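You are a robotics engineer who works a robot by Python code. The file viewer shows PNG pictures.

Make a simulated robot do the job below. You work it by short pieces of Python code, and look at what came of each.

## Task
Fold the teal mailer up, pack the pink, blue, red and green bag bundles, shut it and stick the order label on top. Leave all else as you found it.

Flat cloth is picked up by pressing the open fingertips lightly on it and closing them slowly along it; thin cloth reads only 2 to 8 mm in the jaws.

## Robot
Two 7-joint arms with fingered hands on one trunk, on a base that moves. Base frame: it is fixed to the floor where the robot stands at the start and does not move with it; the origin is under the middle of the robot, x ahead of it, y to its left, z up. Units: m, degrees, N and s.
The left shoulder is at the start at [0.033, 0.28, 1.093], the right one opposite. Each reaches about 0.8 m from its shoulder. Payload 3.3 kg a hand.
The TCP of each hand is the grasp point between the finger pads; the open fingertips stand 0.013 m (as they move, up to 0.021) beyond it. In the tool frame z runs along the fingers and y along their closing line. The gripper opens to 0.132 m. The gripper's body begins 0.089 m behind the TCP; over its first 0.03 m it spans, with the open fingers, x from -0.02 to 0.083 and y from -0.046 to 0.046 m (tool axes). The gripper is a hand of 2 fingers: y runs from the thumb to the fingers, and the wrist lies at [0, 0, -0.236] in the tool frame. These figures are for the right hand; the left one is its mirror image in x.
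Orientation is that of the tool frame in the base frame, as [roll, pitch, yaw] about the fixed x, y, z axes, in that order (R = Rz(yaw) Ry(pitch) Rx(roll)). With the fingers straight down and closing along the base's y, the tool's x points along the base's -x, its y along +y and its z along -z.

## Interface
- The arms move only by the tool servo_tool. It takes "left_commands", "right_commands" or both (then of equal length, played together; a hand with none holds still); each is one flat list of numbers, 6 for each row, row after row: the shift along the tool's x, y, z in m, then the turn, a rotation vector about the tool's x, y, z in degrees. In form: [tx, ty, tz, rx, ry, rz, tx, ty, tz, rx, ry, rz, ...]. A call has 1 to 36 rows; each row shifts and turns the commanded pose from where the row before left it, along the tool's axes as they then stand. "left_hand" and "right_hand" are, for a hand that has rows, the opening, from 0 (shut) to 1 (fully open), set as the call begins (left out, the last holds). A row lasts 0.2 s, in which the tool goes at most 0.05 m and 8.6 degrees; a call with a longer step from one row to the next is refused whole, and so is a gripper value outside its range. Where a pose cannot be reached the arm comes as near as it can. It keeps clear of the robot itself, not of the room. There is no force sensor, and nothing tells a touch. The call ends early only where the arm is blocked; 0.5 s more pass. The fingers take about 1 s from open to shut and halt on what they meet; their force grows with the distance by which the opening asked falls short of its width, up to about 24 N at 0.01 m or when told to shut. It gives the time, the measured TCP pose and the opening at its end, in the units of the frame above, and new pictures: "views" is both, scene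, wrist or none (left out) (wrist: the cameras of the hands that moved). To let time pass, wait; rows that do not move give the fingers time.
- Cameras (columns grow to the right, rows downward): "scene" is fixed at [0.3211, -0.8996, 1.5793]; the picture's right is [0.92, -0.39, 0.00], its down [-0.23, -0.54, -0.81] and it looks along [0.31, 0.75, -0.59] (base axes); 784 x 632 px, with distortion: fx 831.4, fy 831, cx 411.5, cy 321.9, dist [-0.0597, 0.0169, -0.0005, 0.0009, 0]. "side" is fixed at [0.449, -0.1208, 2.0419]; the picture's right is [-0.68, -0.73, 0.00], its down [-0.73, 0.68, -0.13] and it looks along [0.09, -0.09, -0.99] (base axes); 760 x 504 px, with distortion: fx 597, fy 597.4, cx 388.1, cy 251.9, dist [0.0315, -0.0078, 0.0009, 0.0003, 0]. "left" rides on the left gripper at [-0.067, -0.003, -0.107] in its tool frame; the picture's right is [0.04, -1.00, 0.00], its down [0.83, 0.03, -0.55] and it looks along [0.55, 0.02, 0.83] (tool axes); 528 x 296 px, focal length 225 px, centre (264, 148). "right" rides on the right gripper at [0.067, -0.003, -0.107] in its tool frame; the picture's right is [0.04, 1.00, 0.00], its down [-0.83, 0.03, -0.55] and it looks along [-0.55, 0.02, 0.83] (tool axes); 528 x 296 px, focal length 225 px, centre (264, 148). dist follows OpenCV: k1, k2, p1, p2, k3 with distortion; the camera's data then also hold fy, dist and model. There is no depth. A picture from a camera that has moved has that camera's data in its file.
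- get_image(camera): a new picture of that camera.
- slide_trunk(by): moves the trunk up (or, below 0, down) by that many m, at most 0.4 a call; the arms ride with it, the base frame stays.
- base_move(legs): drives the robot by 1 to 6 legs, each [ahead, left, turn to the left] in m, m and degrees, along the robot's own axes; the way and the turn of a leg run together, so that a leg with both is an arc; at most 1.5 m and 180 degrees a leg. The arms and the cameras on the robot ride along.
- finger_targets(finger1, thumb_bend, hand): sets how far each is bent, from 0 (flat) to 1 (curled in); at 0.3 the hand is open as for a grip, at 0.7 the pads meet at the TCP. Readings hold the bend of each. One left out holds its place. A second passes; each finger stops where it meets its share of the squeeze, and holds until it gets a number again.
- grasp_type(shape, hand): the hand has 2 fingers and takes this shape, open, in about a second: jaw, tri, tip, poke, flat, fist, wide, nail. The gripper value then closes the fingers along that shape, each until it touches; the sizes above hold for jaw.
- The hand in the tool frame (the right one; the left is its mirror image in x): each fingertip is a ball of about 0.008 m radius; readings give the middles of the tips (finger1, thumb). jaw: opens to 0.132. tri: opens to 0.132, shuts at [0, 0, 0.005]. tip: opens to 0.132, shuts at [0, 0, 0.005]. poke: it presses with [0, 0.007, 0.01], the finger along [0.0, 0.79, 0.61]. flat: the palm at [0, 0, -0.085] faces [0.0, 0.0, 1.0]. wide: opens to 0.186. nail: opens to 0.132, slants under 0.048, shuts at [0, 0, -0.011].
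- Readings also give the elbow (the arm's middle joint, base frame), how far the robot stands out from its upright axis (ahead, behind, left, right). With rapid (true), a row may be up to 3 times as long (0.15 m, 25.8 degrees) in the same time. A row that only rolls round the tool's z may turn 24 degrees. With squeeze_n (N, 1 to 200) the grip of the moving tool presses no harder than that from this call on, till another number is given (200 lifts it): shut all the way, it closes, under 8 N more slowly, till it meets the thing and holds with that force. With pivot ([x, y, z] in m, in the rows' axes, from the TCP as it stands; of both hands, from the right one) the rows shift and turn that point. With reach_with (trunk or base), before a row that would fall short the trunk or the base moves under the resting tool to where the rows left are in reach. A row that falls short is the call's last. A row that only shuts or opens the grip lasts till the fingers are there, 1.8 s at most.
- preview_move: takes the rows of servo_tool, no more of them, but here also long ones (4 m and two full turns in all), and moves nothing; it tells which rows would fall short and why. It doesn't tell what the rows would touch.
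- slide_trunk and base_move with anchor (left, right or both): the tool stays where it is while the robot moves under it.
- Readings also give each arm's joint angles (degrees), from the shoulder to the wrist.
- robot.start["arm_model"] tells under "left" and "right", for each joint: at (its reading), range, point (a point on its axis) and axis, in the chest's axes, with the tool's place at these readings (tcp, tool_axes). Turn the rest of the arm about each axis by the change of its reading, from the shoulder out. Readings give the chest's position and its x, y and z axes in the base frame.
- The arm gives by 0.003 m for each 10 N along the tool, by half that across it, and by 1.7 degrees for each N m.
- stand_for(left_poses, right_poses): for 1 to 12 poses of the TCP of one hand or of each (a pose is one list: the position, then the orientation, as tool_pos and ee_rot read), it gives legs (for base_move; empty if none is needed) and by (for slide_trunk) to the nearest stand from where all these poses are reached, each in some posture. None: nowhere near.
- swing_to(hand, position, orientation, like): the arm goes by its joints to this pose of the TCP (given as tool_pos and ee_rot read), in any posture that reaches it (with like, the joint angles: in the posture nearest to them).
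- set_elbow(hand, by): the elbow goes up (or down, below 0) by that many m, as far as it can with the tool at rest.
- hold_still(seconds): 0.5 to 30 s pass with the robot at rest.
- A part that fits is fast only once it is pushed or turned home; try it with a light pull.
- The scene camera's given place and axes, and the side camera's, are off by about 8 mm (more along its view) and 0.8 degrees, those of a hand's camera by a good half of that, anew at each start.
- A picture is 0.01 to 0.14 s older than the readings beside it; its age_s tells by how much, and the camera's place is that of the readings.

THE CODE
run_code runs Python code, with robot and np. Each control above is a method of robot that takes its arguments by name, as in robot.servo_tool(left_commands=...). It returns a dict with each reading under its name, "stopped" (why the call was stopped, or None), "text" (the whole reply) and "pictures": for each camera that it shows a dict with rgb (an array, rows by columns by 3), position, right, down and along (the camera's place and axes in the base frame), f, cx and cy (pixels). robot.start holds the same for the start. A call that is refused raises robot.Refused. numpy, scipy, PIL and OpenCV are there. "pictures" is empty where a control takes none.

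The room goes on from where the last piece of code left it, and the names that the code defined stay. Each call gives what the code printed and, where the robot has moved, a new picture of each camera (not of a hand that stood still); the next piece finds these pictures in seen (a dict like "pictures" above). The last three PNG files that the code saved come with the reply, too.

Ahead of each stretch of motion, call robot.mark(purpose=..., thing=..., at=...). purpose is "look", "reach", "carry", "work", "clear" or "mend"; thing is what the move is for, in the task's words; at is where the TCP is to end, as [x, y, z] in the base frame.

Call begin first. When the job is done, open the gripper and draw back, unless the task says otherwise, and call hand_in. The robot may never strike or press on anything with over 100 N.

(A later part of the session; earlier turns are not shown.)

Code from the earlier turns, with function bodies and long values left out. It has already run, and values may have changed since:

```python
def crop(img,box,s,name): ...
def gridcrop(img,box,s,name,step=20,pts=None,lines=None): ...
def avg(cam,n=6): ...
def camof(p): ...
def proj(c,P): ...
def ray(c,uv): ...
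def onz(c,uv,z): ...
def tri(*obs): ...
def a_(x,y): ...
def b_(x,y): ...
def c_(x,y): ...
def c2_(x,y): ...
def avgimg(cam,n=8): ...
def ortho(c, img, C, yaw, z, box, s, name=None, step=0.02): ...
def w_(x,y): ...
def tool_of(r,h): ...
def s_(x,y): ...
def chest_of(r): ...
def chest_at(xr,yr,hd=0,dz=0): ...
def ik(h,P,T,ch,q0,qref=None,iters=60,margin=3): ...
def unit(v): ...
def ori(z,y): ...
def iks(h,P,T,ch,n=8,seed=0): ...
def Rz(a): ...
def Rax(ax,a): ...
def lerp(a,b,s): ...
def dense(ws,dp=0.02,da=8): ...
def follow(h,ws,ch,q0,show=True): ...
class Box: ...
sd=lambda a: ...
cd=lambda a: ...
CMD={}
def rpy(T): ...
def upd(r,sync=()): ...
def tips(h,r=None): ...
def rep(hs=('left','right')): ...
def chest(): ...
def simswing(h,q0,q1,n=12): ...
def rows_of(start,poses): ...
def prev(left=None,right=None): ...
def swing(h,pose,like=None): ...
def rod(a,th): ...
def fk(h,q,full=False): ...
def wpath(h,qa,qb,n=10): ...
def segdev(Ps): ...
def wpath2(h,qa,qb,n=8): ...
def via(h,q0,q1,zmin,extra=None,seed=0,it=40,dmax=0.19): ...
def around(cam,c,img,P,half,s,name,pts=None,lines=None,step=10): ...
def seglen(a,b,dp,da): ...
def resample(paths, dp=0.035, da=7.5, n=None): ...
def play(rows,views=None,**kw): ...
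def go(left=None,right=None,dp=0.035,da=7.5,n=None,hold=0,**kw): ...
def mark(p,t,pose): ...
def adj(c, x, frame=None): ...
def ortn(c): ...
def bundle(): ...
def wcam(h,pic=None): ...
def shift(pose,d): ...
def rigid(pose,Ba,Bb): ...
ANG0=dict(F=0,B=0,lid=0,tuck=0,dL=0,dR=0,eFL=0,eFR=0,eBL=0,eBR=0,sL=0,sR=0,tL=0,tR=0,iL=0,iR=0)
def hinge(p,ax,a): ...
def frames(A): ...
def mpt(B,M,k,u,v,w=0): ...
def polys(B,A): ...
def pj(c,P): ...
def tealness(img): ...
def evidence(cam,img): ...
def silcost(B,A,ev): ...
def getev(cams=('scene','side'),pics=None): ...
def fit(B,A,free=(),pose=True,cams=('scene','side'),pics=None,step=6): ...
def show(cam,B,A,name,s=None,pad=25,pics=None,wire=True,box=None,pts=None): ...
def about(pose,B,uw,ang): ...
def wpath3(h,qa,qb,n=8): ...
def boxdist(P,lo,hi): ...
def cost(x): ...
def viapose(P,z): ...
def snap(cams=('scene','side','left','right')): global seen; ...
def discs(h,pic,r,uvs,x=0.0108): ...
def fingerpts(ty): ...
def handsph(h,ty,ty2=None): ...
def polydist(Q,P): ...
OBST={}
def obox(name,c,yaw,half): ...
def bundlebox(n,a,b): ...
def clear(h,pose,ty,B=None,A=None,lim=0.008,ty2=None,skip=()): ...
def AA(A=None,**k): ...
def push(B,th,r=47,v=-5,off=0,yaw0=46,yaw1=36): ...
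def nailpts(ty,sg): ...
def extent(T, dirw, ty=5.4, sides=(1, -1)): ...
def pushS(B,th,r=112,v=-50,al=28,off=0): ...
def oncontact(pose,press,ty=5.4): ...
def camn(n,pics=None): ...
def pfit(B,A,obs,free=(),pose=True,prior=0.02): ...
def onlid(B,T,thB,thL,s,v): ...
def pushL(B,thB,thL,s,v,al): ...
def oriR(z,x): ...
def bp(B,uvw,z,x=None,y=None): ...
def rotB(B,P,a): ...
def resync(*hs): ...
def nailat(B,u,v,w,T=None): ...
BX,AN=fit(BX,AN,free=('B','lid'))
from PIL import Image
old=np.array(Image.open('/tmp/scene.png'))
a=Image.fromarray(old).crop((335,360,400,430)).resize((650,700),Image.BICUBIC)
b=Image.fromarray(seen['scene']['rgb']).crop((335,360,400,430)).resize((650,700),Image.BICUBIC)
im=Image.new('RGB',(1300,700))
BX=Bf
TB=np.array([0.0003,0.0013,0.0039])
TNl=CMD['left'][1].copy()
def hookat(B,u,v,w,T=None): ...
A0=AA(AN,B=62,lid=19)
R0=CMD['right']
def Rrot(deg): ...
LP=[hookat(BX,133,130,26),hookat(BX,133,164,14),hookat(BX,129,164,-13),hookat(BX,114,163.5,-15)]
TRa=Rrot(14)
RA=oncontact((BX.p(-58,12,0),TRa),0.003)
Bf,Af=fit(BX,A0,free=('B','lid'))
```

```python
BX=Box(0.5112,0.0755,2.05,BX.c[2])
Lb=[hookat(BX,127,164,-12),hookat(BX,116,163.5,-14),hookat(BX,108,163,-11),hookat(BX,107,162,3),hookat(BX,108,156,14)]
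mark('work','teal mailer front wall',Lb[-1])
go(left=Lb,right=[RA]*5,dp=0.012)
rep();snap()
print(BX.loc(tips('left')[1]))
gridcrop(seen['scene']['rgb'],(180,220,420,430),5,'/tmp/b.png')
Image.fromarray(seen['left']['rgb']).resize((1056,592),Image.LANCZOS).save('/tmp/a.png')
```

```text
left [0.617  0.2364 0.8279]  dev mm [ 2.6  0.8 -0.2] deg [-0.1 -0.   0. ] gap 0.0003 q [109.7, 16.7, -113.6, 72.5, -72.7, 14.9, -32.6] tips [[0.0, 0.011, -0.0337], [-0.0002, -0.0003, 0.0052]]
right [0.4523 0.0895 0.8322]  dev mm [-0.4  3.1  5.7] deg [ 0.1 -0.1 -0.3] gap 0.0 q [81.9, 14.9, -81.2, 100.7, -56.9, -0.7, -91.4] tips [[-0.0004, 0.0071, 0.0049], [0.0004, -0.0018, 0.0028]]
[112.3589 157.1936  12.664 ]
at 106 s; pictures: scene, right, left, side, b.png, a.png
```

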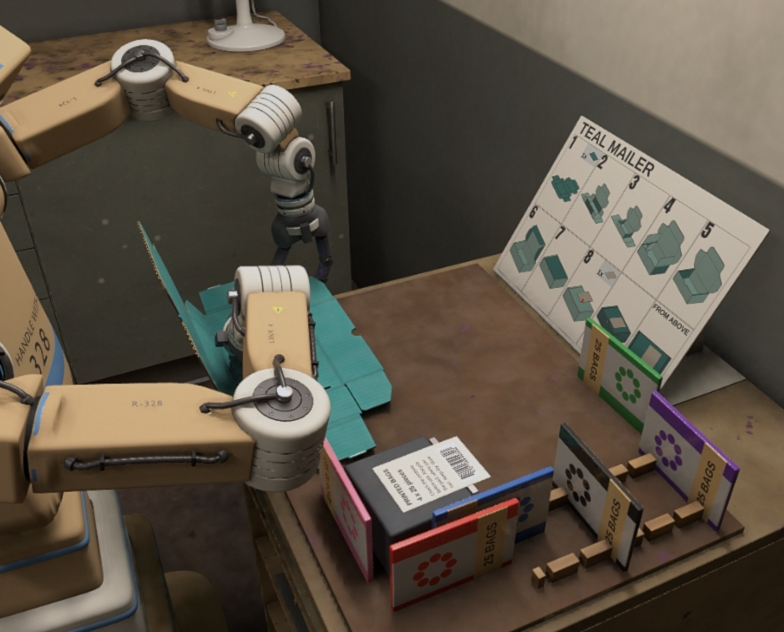

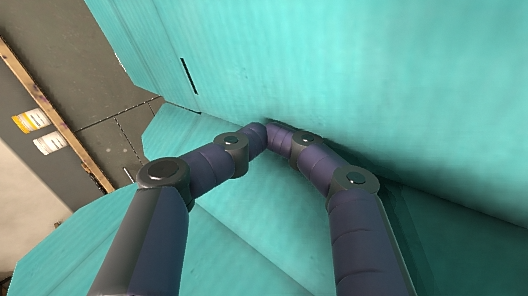

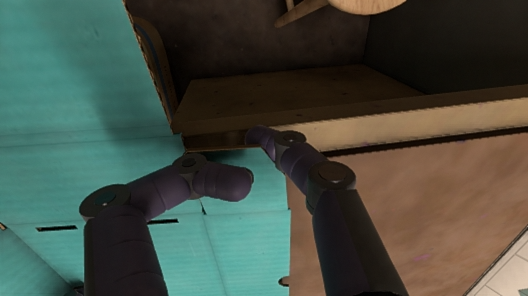

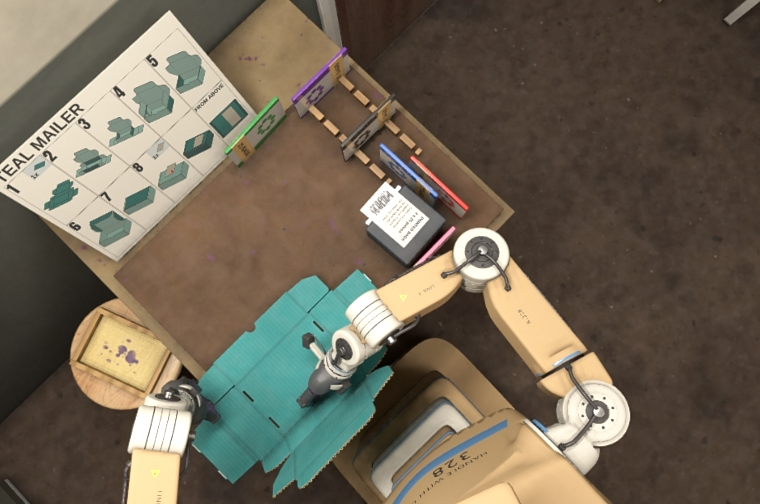

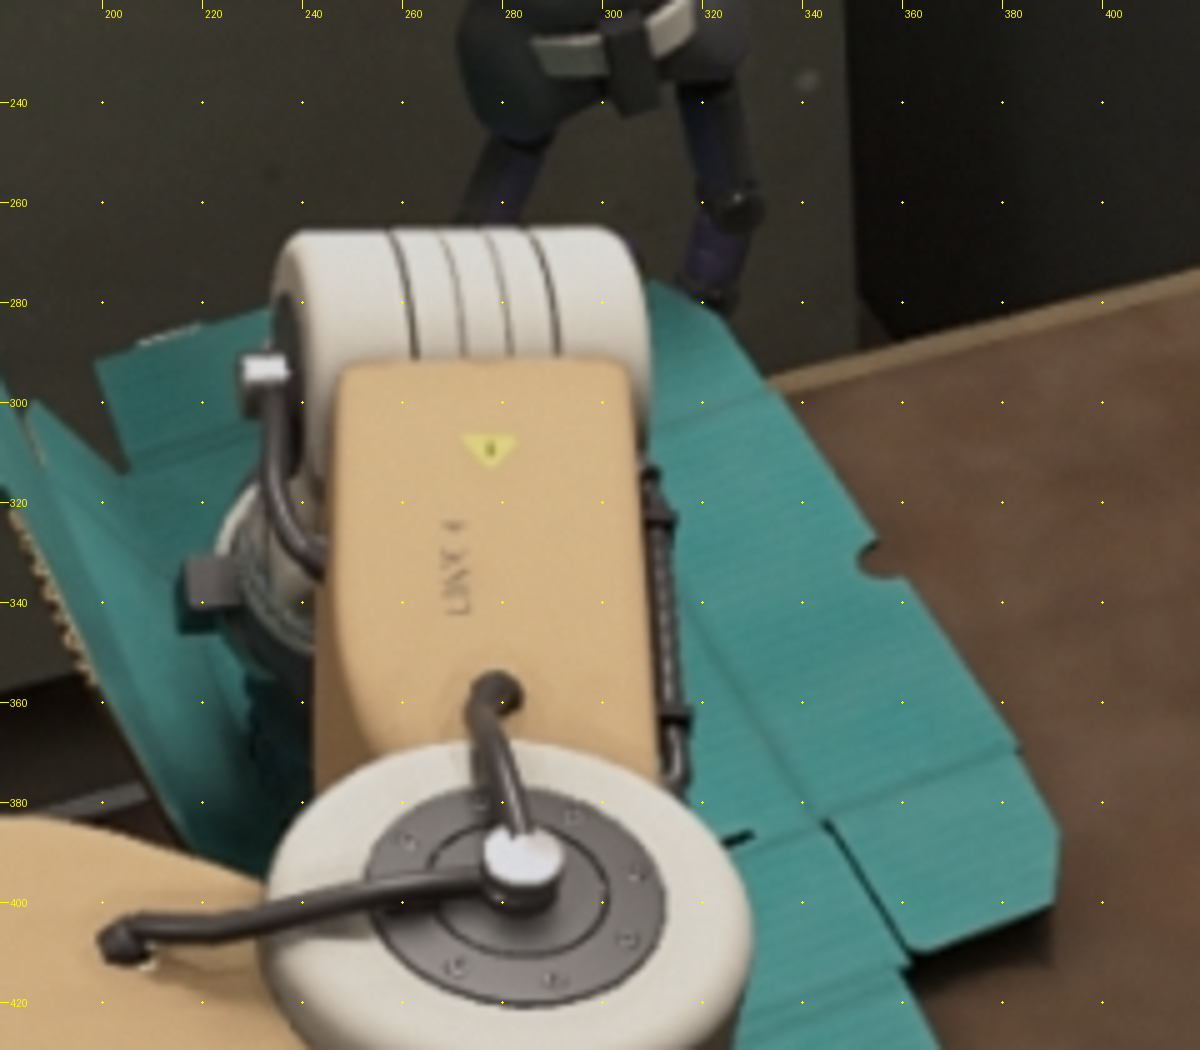

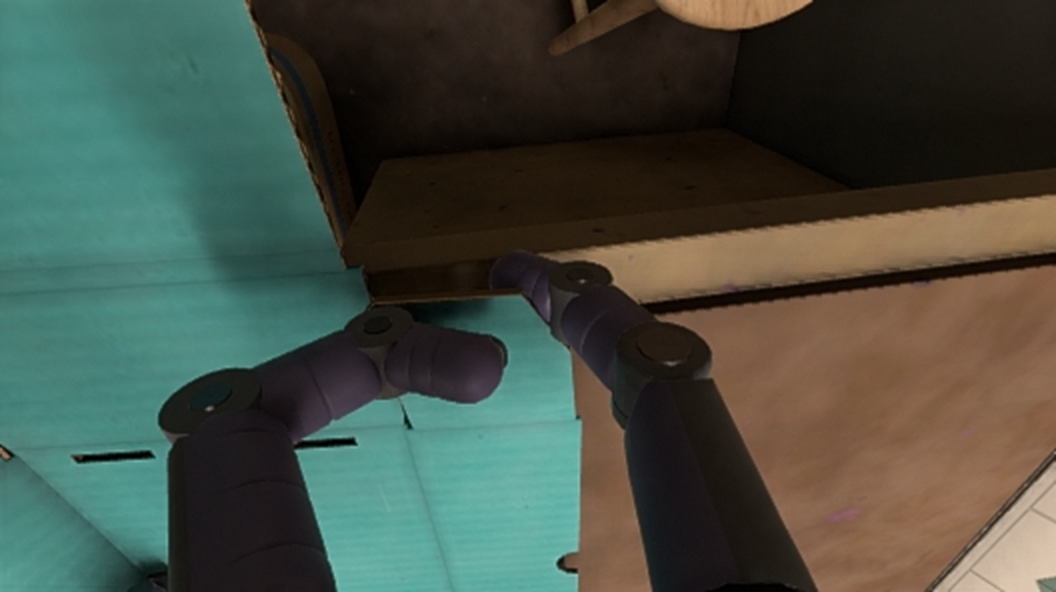

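```python
Lc=[hookat(BX,119,140,17),hookat(BX,122,105,18),hookat(BX,121,58,17)]
RA2=shift(RA,[0.001,0,0.003])
mark('work','teal mailer front wall',Lc[-1])
go(left=Lc,right=[RA2]*3,dp=0.014)
rep();snap()
print(BX.loc(tips('left')[1]))
gridcrop(seen['scene']['rgb'],(180,220,420,430),5,'/tmp/b.png')
Image.fromarray(seen['left']['rgb']).resize((1056,592),Image.LANCZOS).save('/tmp/a.png')
```

```text
left [0.6347 0.1368 0.8296]  dev mm [ 3.8 -1.3 -1.5] deg [0. 0. 0.] gap 0.0003 q [107.5, -4.8, -116.4, 49.2, -73.8, 23.1, -33.2] tips [[0.0, 0.011, -0.0337], [-0.0003, 0.0, 0.0033]]
right [0.453  0.0897 0.8321]  dev mm [-0.7  3.3  2.6] deg [ 0.1  0.  -0.3] gap 0.0 q [81.9, 14.8, -81.1, 100.5, -56.9, -0.5, -91.4] tips [[0.0003, 0.008, 0.0053], [0.0004, -0.0018, 0.0028]]
[125.9793  57.1388  16.2199]
at 108 s; pictures: scene, left, side, b.png, a.png
```

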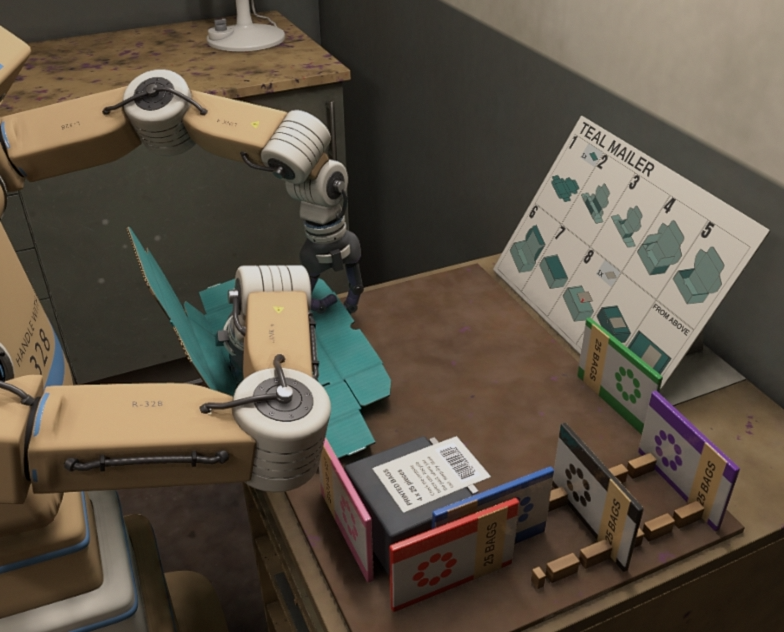

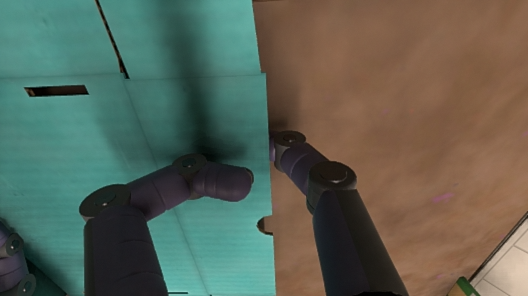

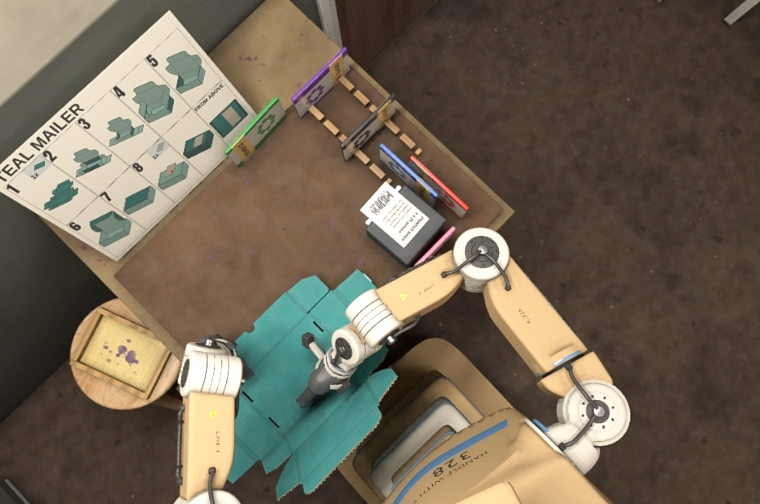

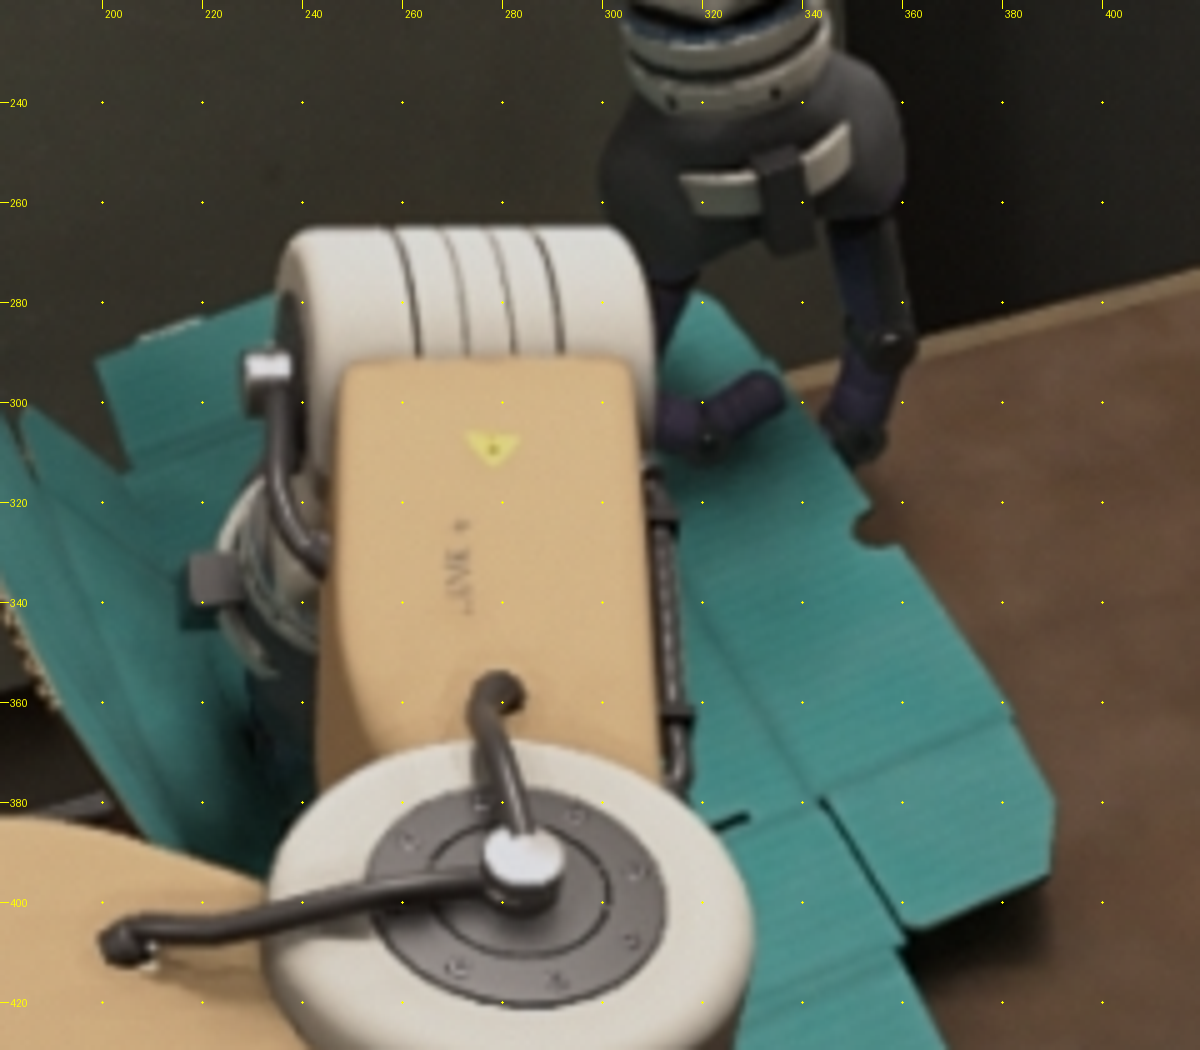

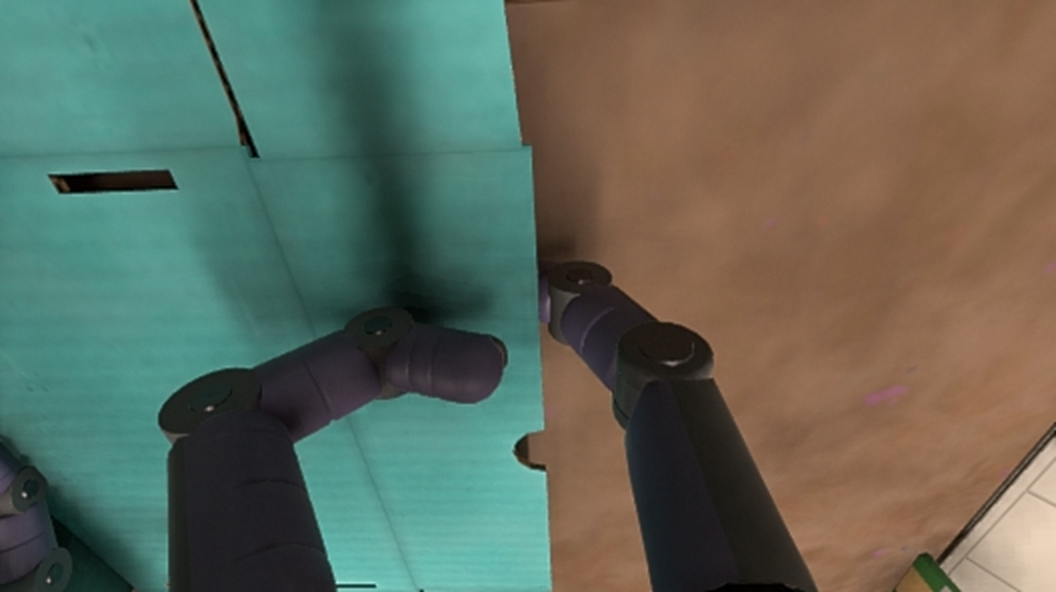

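```python
TRb=Rrot(4)
RB=oncontact((BX.p(8,3,0),TRb),0.007)
def fw(th,r=50,v=36,ex=0,off=(-4.5,0,0)):
    p=np.array([69+r*cd(th)+(10.6-ex)*sd(th),v,-1.8+r*sd(th)-(10.6-ex)*cd(th)])+off
    return hookat(BX,*p)
for th in (30,60,90,120,135): print(th,clear('right',RB,5.4,BX,AA(A0,F=th),0.012))
Ld=[hookat(BX,120,52,17),hookat(BX,118,38,17),hookat(BX,116,36,17),fw(32,ex=4,off=(-6,0,1))]
Rd=[shift(RA2,[0.006,0,0.012]),shift(RB,[-0.01,0,0.028]),shift(RB,[0,0,0.019]),RB]
mark('work','teal mailer front wall',Ld[-1])
go(left=Ld,right=Rd,dp=[0.015,0.025,0.015,0.007])
rep();snap()
print(BX.loc(tips('left')[1]))
Bf,Af=fit(BX,AA(A0,F=30),free=('F','B','lid'))
show('scene',Bf,Af,'/tmp/b.png',box=(180,220,420,470))
```

```text
30 ['base/ftip -4', 'table/ftip 6', 'mat/ftip -2']
60 ['base/ftip -4', 'table/ftip 6', 'mat/ftip -2']
90 ['base/ftip -4', 'table/ftip 6', 'mat/ftip -2']
120 ['base/ftip -4', 'table/ftip 6', 'mat/ftip -2']
135 ['base/ftip -4', 'F/tmid 9', 'table/ftip 6', 'mat/ftip -2']
left [0.6228 0.1147 0.8344]  dev mm [ 3.2 -1.   0.2] deg [ 0.  -0.   0.1] gap 0.0003 q [110.7, -6.9, -119.2, 53.8, -70.8, 26.2, -26.3] tips [[0.0, 0.011, -0.0337], [-0.0006, -0.0012, 0.0065]]
right [0.5171 0.08   0.8292]  dev mm [-2.   1.2  7.4] deg [-0.1  0.  -0.1] gap 0.0 q [84.4, 15.1, -82.9, 92.9, -53.8, -1.6, -103.3] tips [[-0.0001, 0.0053, 0.0053], [-0.0001, -0.0032, 0.0039]]
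[114.8425  35.7645  17.9709]
box [0.5112 0.077 ] 2.05 {'F': 33.8, 'B': 62.0, 'lid': 18.2}
at 110 s; pictures: scene, right, left, side, b.png
```

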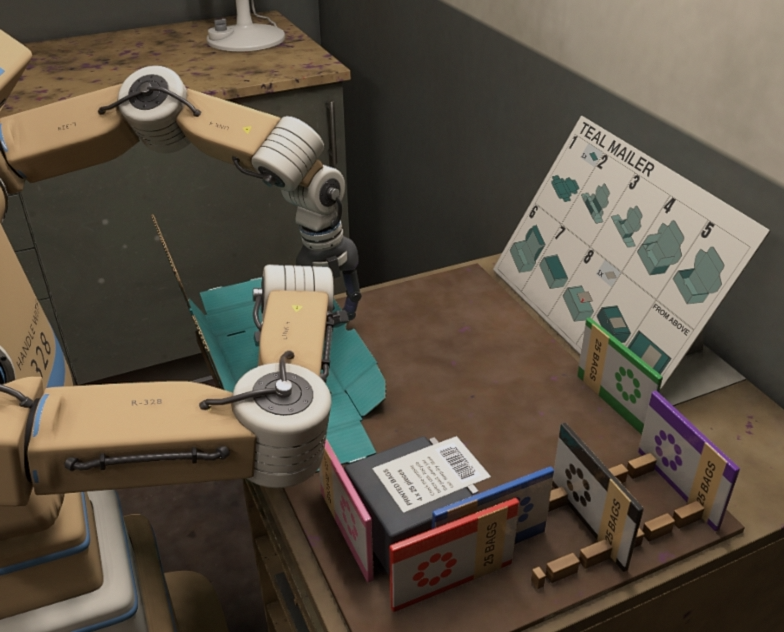

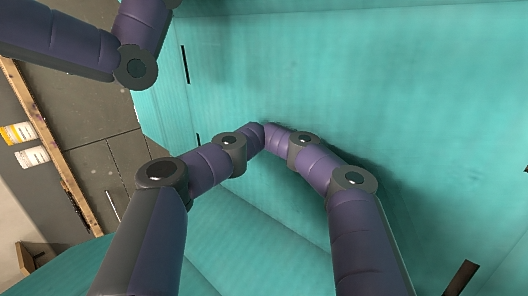

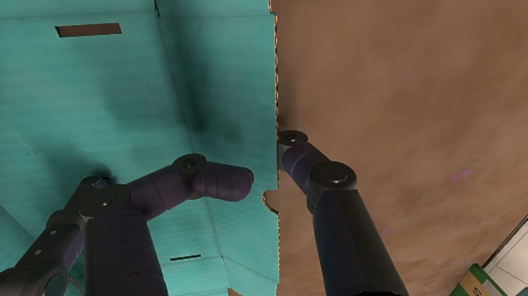

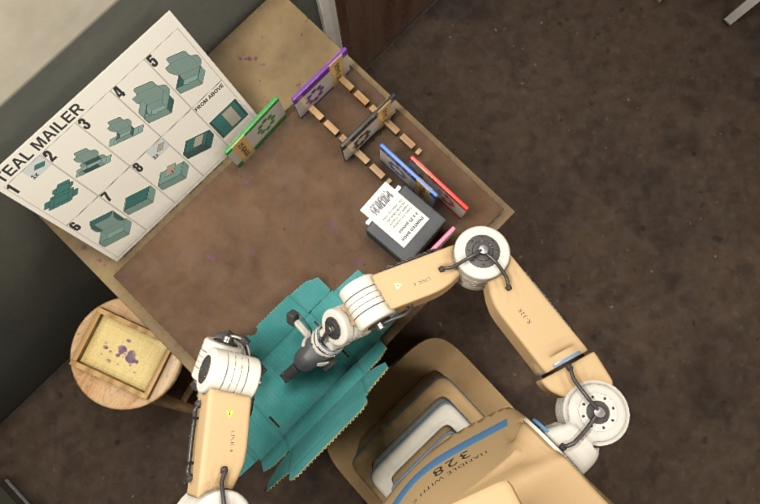

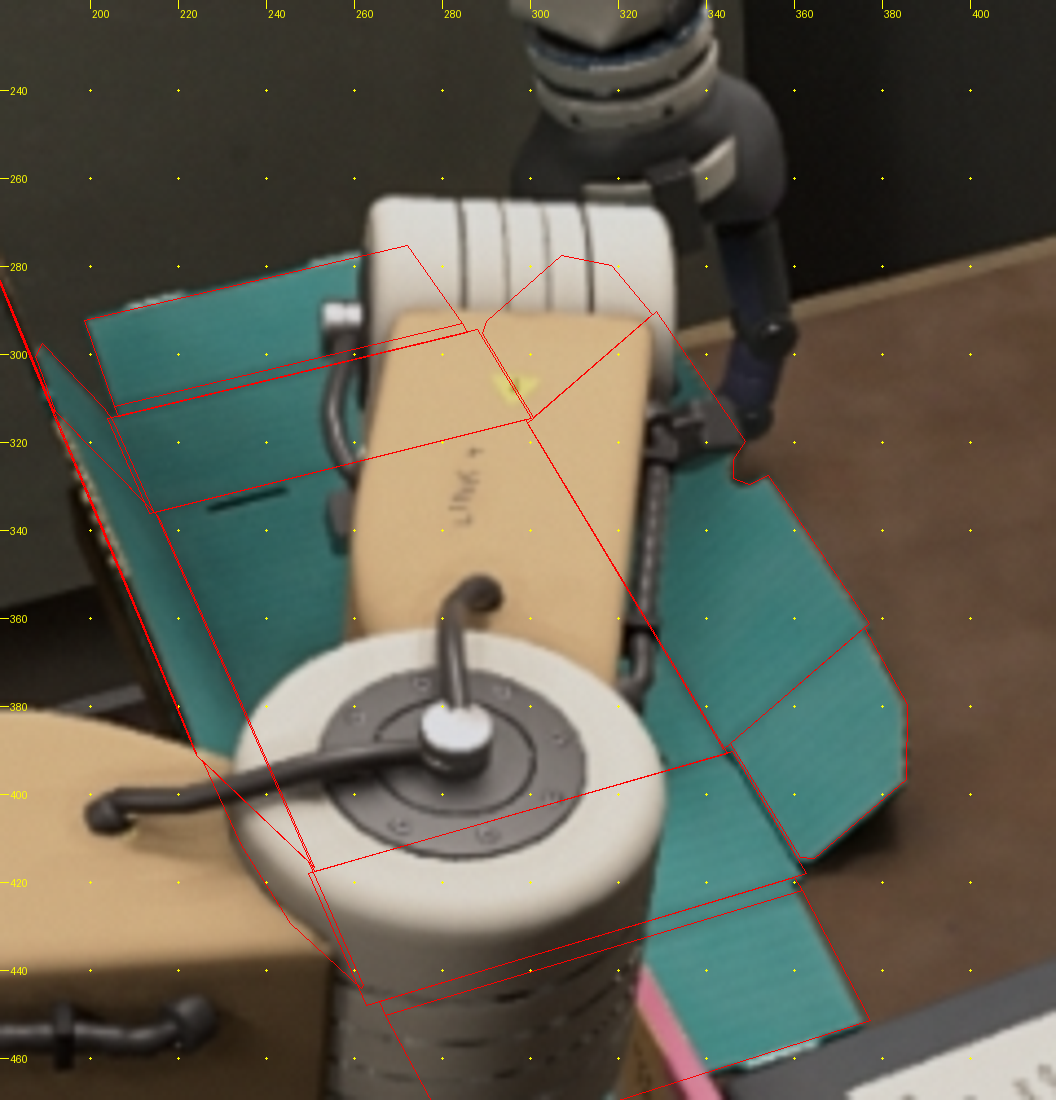

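```python
BX=Box(0.5112,0.0765,2.05,BX.c[2])
ths=list(range(42,133,9))
Le=[fw(t,r=50+2*(t>80),ex=1 if t<110 else 0,off=(-4.5,0,1)) for t in ths]
prev(left=Le)
mark('work','teal mailer front wall',Le[-1])
go(left=Le,dp=0.009)
rep();snap()
print(BX.loc(tips('left')[1]))
Bf,Af=fit(BX,AA(A0,F=128),free=('F','B','lid'))
show('scene',Bf,Af,'/tmp/b.png',box=(180,220,420,470))
show('left',Bf,Af,'/tmp/a.png')
```

```text
every row is in reach
left fingertips at the last pose, as now bent (base frame): [[0.536, 0.114, 0.89], [0.552, 0.114, 0.852]]
left [0.5504 0.115  0.8613]  dev mm [2.1 0.9 2.2] deg [-0.1 -0.4  0. ] gap 0.0003 q [118.6, 3.1, -112.3, 86.0, -70.0, 19.5, -6.0] tips [[0.0, 0.011, -0.0337], [0.0002, 0.0021, 0.0029]]
right [0.5171 0.0801 0.8292]  dev mm [-2.   1.3  7.4] deg [-0.  -0.1 -0.1] gap 0.0 q [84.1, 15.2, -83.0, 92.7, -53.5, -1.7, -103.6] tips [[-0.0001, 0.0053, 0.0053], [-0.0001, -0.0032, 0.0039]]
[38.8026 36.8875 48.0752]
box [0.5116 0.0765] 1.92 {'F': 128.0, 'B': 62.0, 'lid': 18.2}
at 112 s; pictures: scene, left, side, b.png, a.png
```

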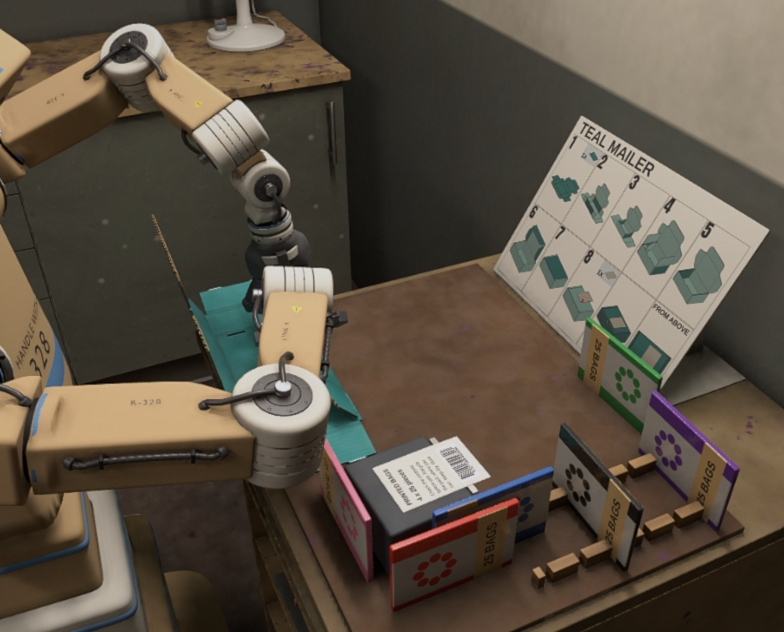

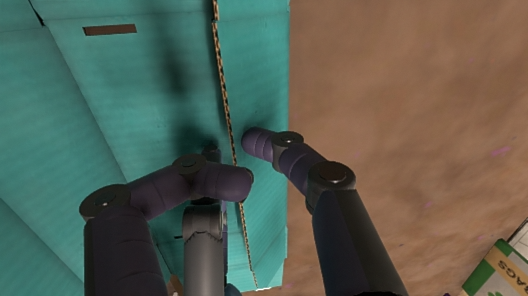

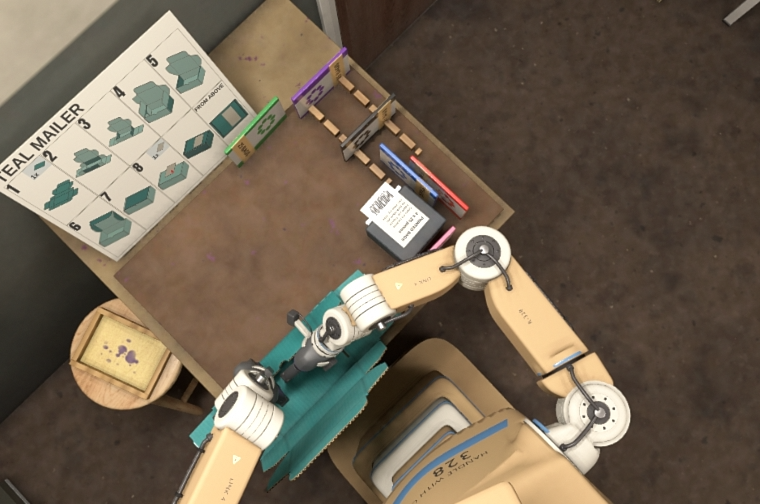

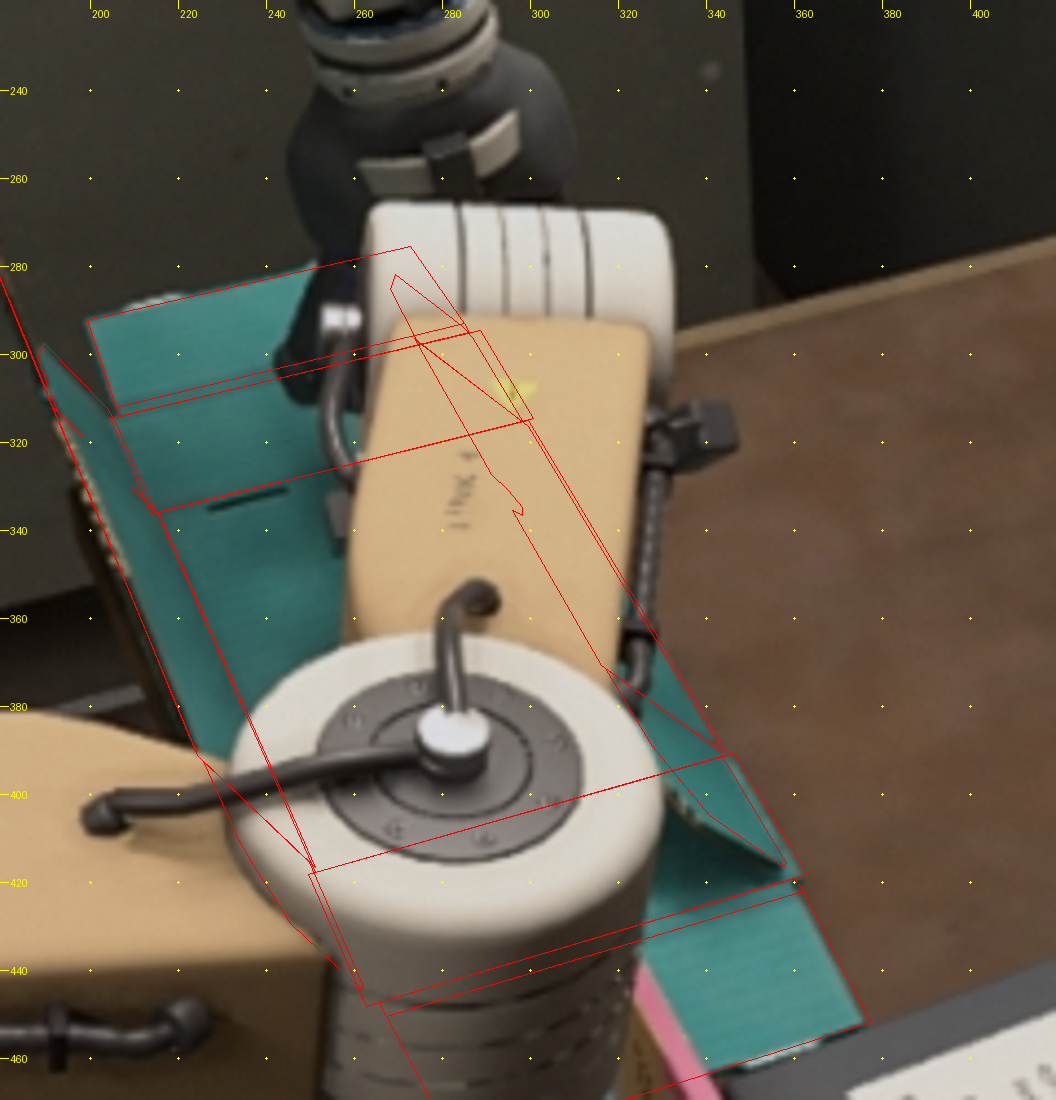

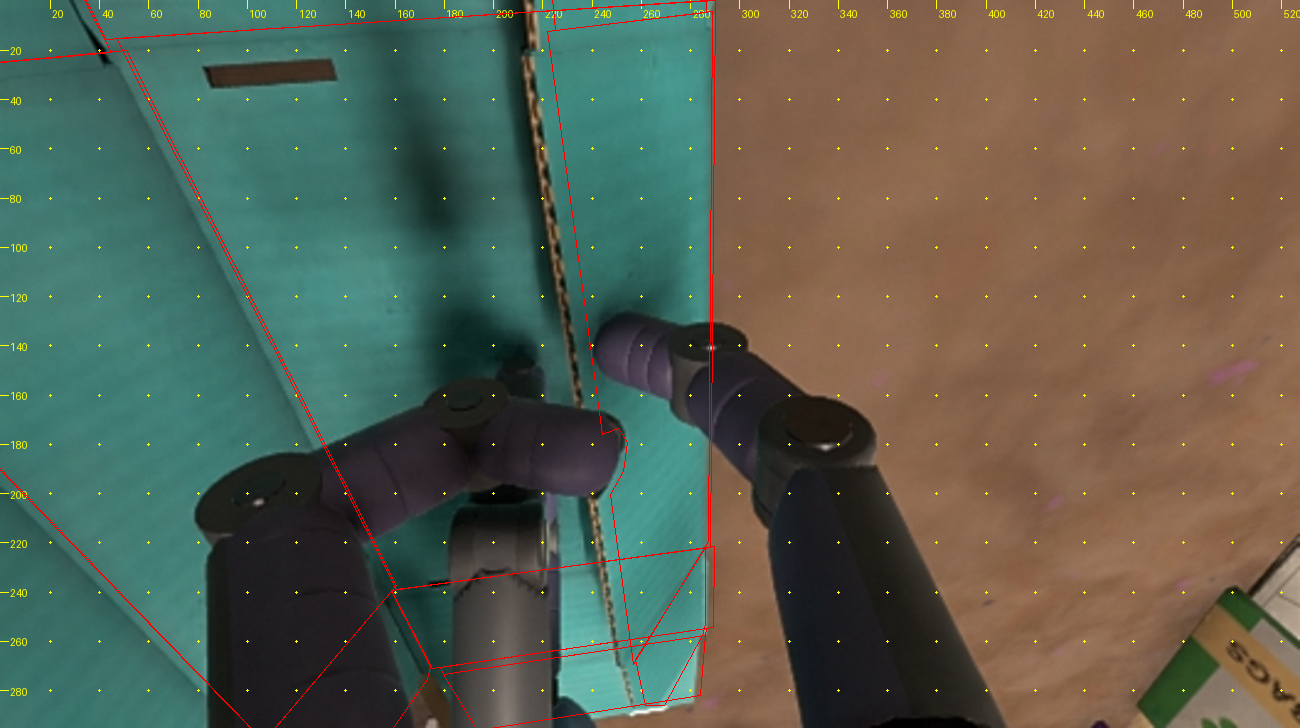

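```python
for ty in (100,90,80,75,60,40,25,5.4): print(ty,np.round(fingerpts(ty),1).tolist())
for k,P in polys(Box(0,0,0,0),AA(ANG0)).items():
    if k in('dL','sL','tL','iL','tuck','lid','B','eBL'): print(k,(P[:,:2]*1000).round(1).tolist())
print({k:(v[0].round(3),v[2].round(3)) for k,v in OBST.items()})
print([ (j['range']) for j in robot.start['arm_model']['left']['joints']] if 'joints' in robot.start['arm_model']['left'] else robot.start['arm_model']['left'])
```

```text
100 [[28.0, -90.0], [65.0, -58.0], [86.0, -36.0], [100.0, -13.0]]
90 [[28.0, -90.0], [61.9, -54.5], [78.9, -29.5], [90.0, -5.9]]
80 [[28.0, -90.0], [58.7, -50.9], [71.9, -23.1], [80.0, 1.1]]
75 [[28.0, -90.0], [57.2, -49.2], [68.4, -19.8], [75.0, 4.6]]
60 [[28.0, -90.0], [59.0, -51.0], [60.0, -20.0], [60.0, 5.0]]
40 [[28.0, -90.0], [52.8, -47.9], [45.2, -18.8], [40.0, 5.0]]
25 [[28.0, -90.0], [47.4, -45.4], [33.9, -18.0], [25.0, 4.9]]
5.4 [[28.0, -90.0], [35.0, -41.0], [17.0, -18.0], [5.4, 4.5]]
B [[-69.0, 100.5], [-133.0, 100.5], [-133.0, -100.5], [-69.0, -100.5]]
lid [[-133.0, 92.5], [-267.0, 92.5], [-267.0, -92.5], [-133.0, -92.5]]
tuck [[-267.0, 88.0], [-303.0, 88.0], [-314.0, 85.0], [-322.0, 77.0], [-325.5, 66.0], [-325.5, -66.0], [-322.0, -77.0], [-314.0, -85.0], [-303.0, -88.0], [-267.0, -88.0]]
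dL [[-136.0, 92.5], [-137.0, 100.0], [-143.0, 111.0], [-153.0, 122.0], [-171.0, 135.0], [-193.0, 146.5], [-242.0, 146.5], [-261.0, 92.5]]
eBL [[-72.3, 100.5], [-72.3, 161.0], [-76.0, 165.5], [-114.0, 165.5], [-127.5, 140.0], [-130.0, 100.5]]
sL [[71.0, 103.0], [71.0, 167.0], [-71.0, 167.0], [-71.0, 103.0]]
tL [[67.0, 167.0], [67.0, 173.5], [-67.0, 173.5], [-67.0, 167.0]]
iL [[67.0, 173.5], [64.0, 235.0], [-64.0, 235.0], [-67.0, 173.5]]
{'table': (array([ 0.781, -0.112,  0.4  ]), array([0.35 , 0.351, 0.4  ])), 'mat': (array([ 0.691, -0.124,  0.804]), array([0.24 , 0.332, 0.004])), 'printer': (array([ 0.574, -0.283,  0.845]), array([0.054, 0.059, 0.038])), 'pink': (array([ 0.501, -0.268,  0.861]), array([0.076, 0.004, 0.052])), 'red': (array([ 0.588, -0.382,  0.861]), array([0.076, 0.004, 0.052])), 'blue': (array([ 0.646, -0.355,  0.861]), array([0.076, 0.004, 0.052])), 'green': (array([ 0.921, -0.193,  0.861]), array([0.076, 0.004, 0.052])), 'purple': (array([ 0.908, -0.359,  0.861]), array([0.076, 0.004, 0.052])), 'black': (array([ 0.773, -0.366,  0.861]), array([0.076, 0.004, 0.052]))}
{'at': [146.96, -5.59, 104.07, 89.74, 83.7, 52.87, -80.28], 'range': [[-66.0, 170.0], [-23.0, 147.0], [-147.0, 147.0], [2.0, 144.0], [-84.0, 84.0], [-115.0, 115.0], [-172.0, 172.0]], 'point': [[0.0167, 0.2147, 0.0007], [0.0167, 0.2808, 0.0006], [0.0639, 0.2723, 0.0737], [0.1812, 0.2799, 0.2426], [0.2475, 0.4681, 0.2565], [0.306, 0.4585, 0.2177], [0.3097, 0.4585, 0.1628]], 'axis': [[0.0, -1.0, 0.0005], [-0.8399, 0.0003, 0.5427], [-0.5401, 0.0971, -0.836], [-0.8018, 0.2423, 0.5462], [-0.539, 0.1014, -0.8362], [0.1685, 0.9856, 0.0109], [-0.0684, 0.0006, 0.9977]], 'slides': [False, False, False, False, False, False, False], 'tcp': [0.3221, 0.4584, -0.0181], 'tool_axes': [[-0.9977, -0.0001, -0.0684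], [0.0, 1.0, -0.0006], [0.0684, -0.0006, -0.9977]]}
at 112 s; pictures: none, as the robot has not moved
```

```python
upd(robot.hold_still(seconds=8))
Lr=[fw(t,r=54,off=(-3,0,1),v=vv) for t,vv in ((115,37),(95,40),(75,46))]+[hookat(BX,112,60,62),hookat(BX,112,85,90)]
mark('clear','teal mailer front wall',Lr[-1])
go(left=Lr,dp=0.022)
rep();snap()
Bf,Af=fit(BX,AA(A0,F=70),free=('F','B','lid'))
show('scene',Bf,Af,'/tmp/b.png',box=(180,220,420,470))
show('left',Bf,Af,'/tmp/a.png')
```

```text
left [0.6228 0.1667 0.9032]  dev mm [ 1.9  0.9 -0.9] deg [-0.1 -0.1  0.1] gap 0.0003 q [121.6, 0.5, -123.2, 61.4, -70.9, 34.3, -28.3] tips [[0.0, 0.011, -0.0337], [-0.0002, -0.0007, 0.0052]]
right [0.5173 0.0802 0.8292]  dev mm [-1.8  1.4  7.4] deg [-0.  -0.1 -0.1] gap 0.0 q [84.1, 15.2, -83.1, 92.6, -53.5, -1.7, -103.7] tips [[-0.0001, 0.0053, 0.0053], [-0.0001, -0.0032, 0.0039]]
box [0.5116 0.078 ] 2.05 {'F': 79.4, 'B': 62.0, 'lid': 18.2}
at 123 s; pictures: scene, left, side, b.png, a.png
```

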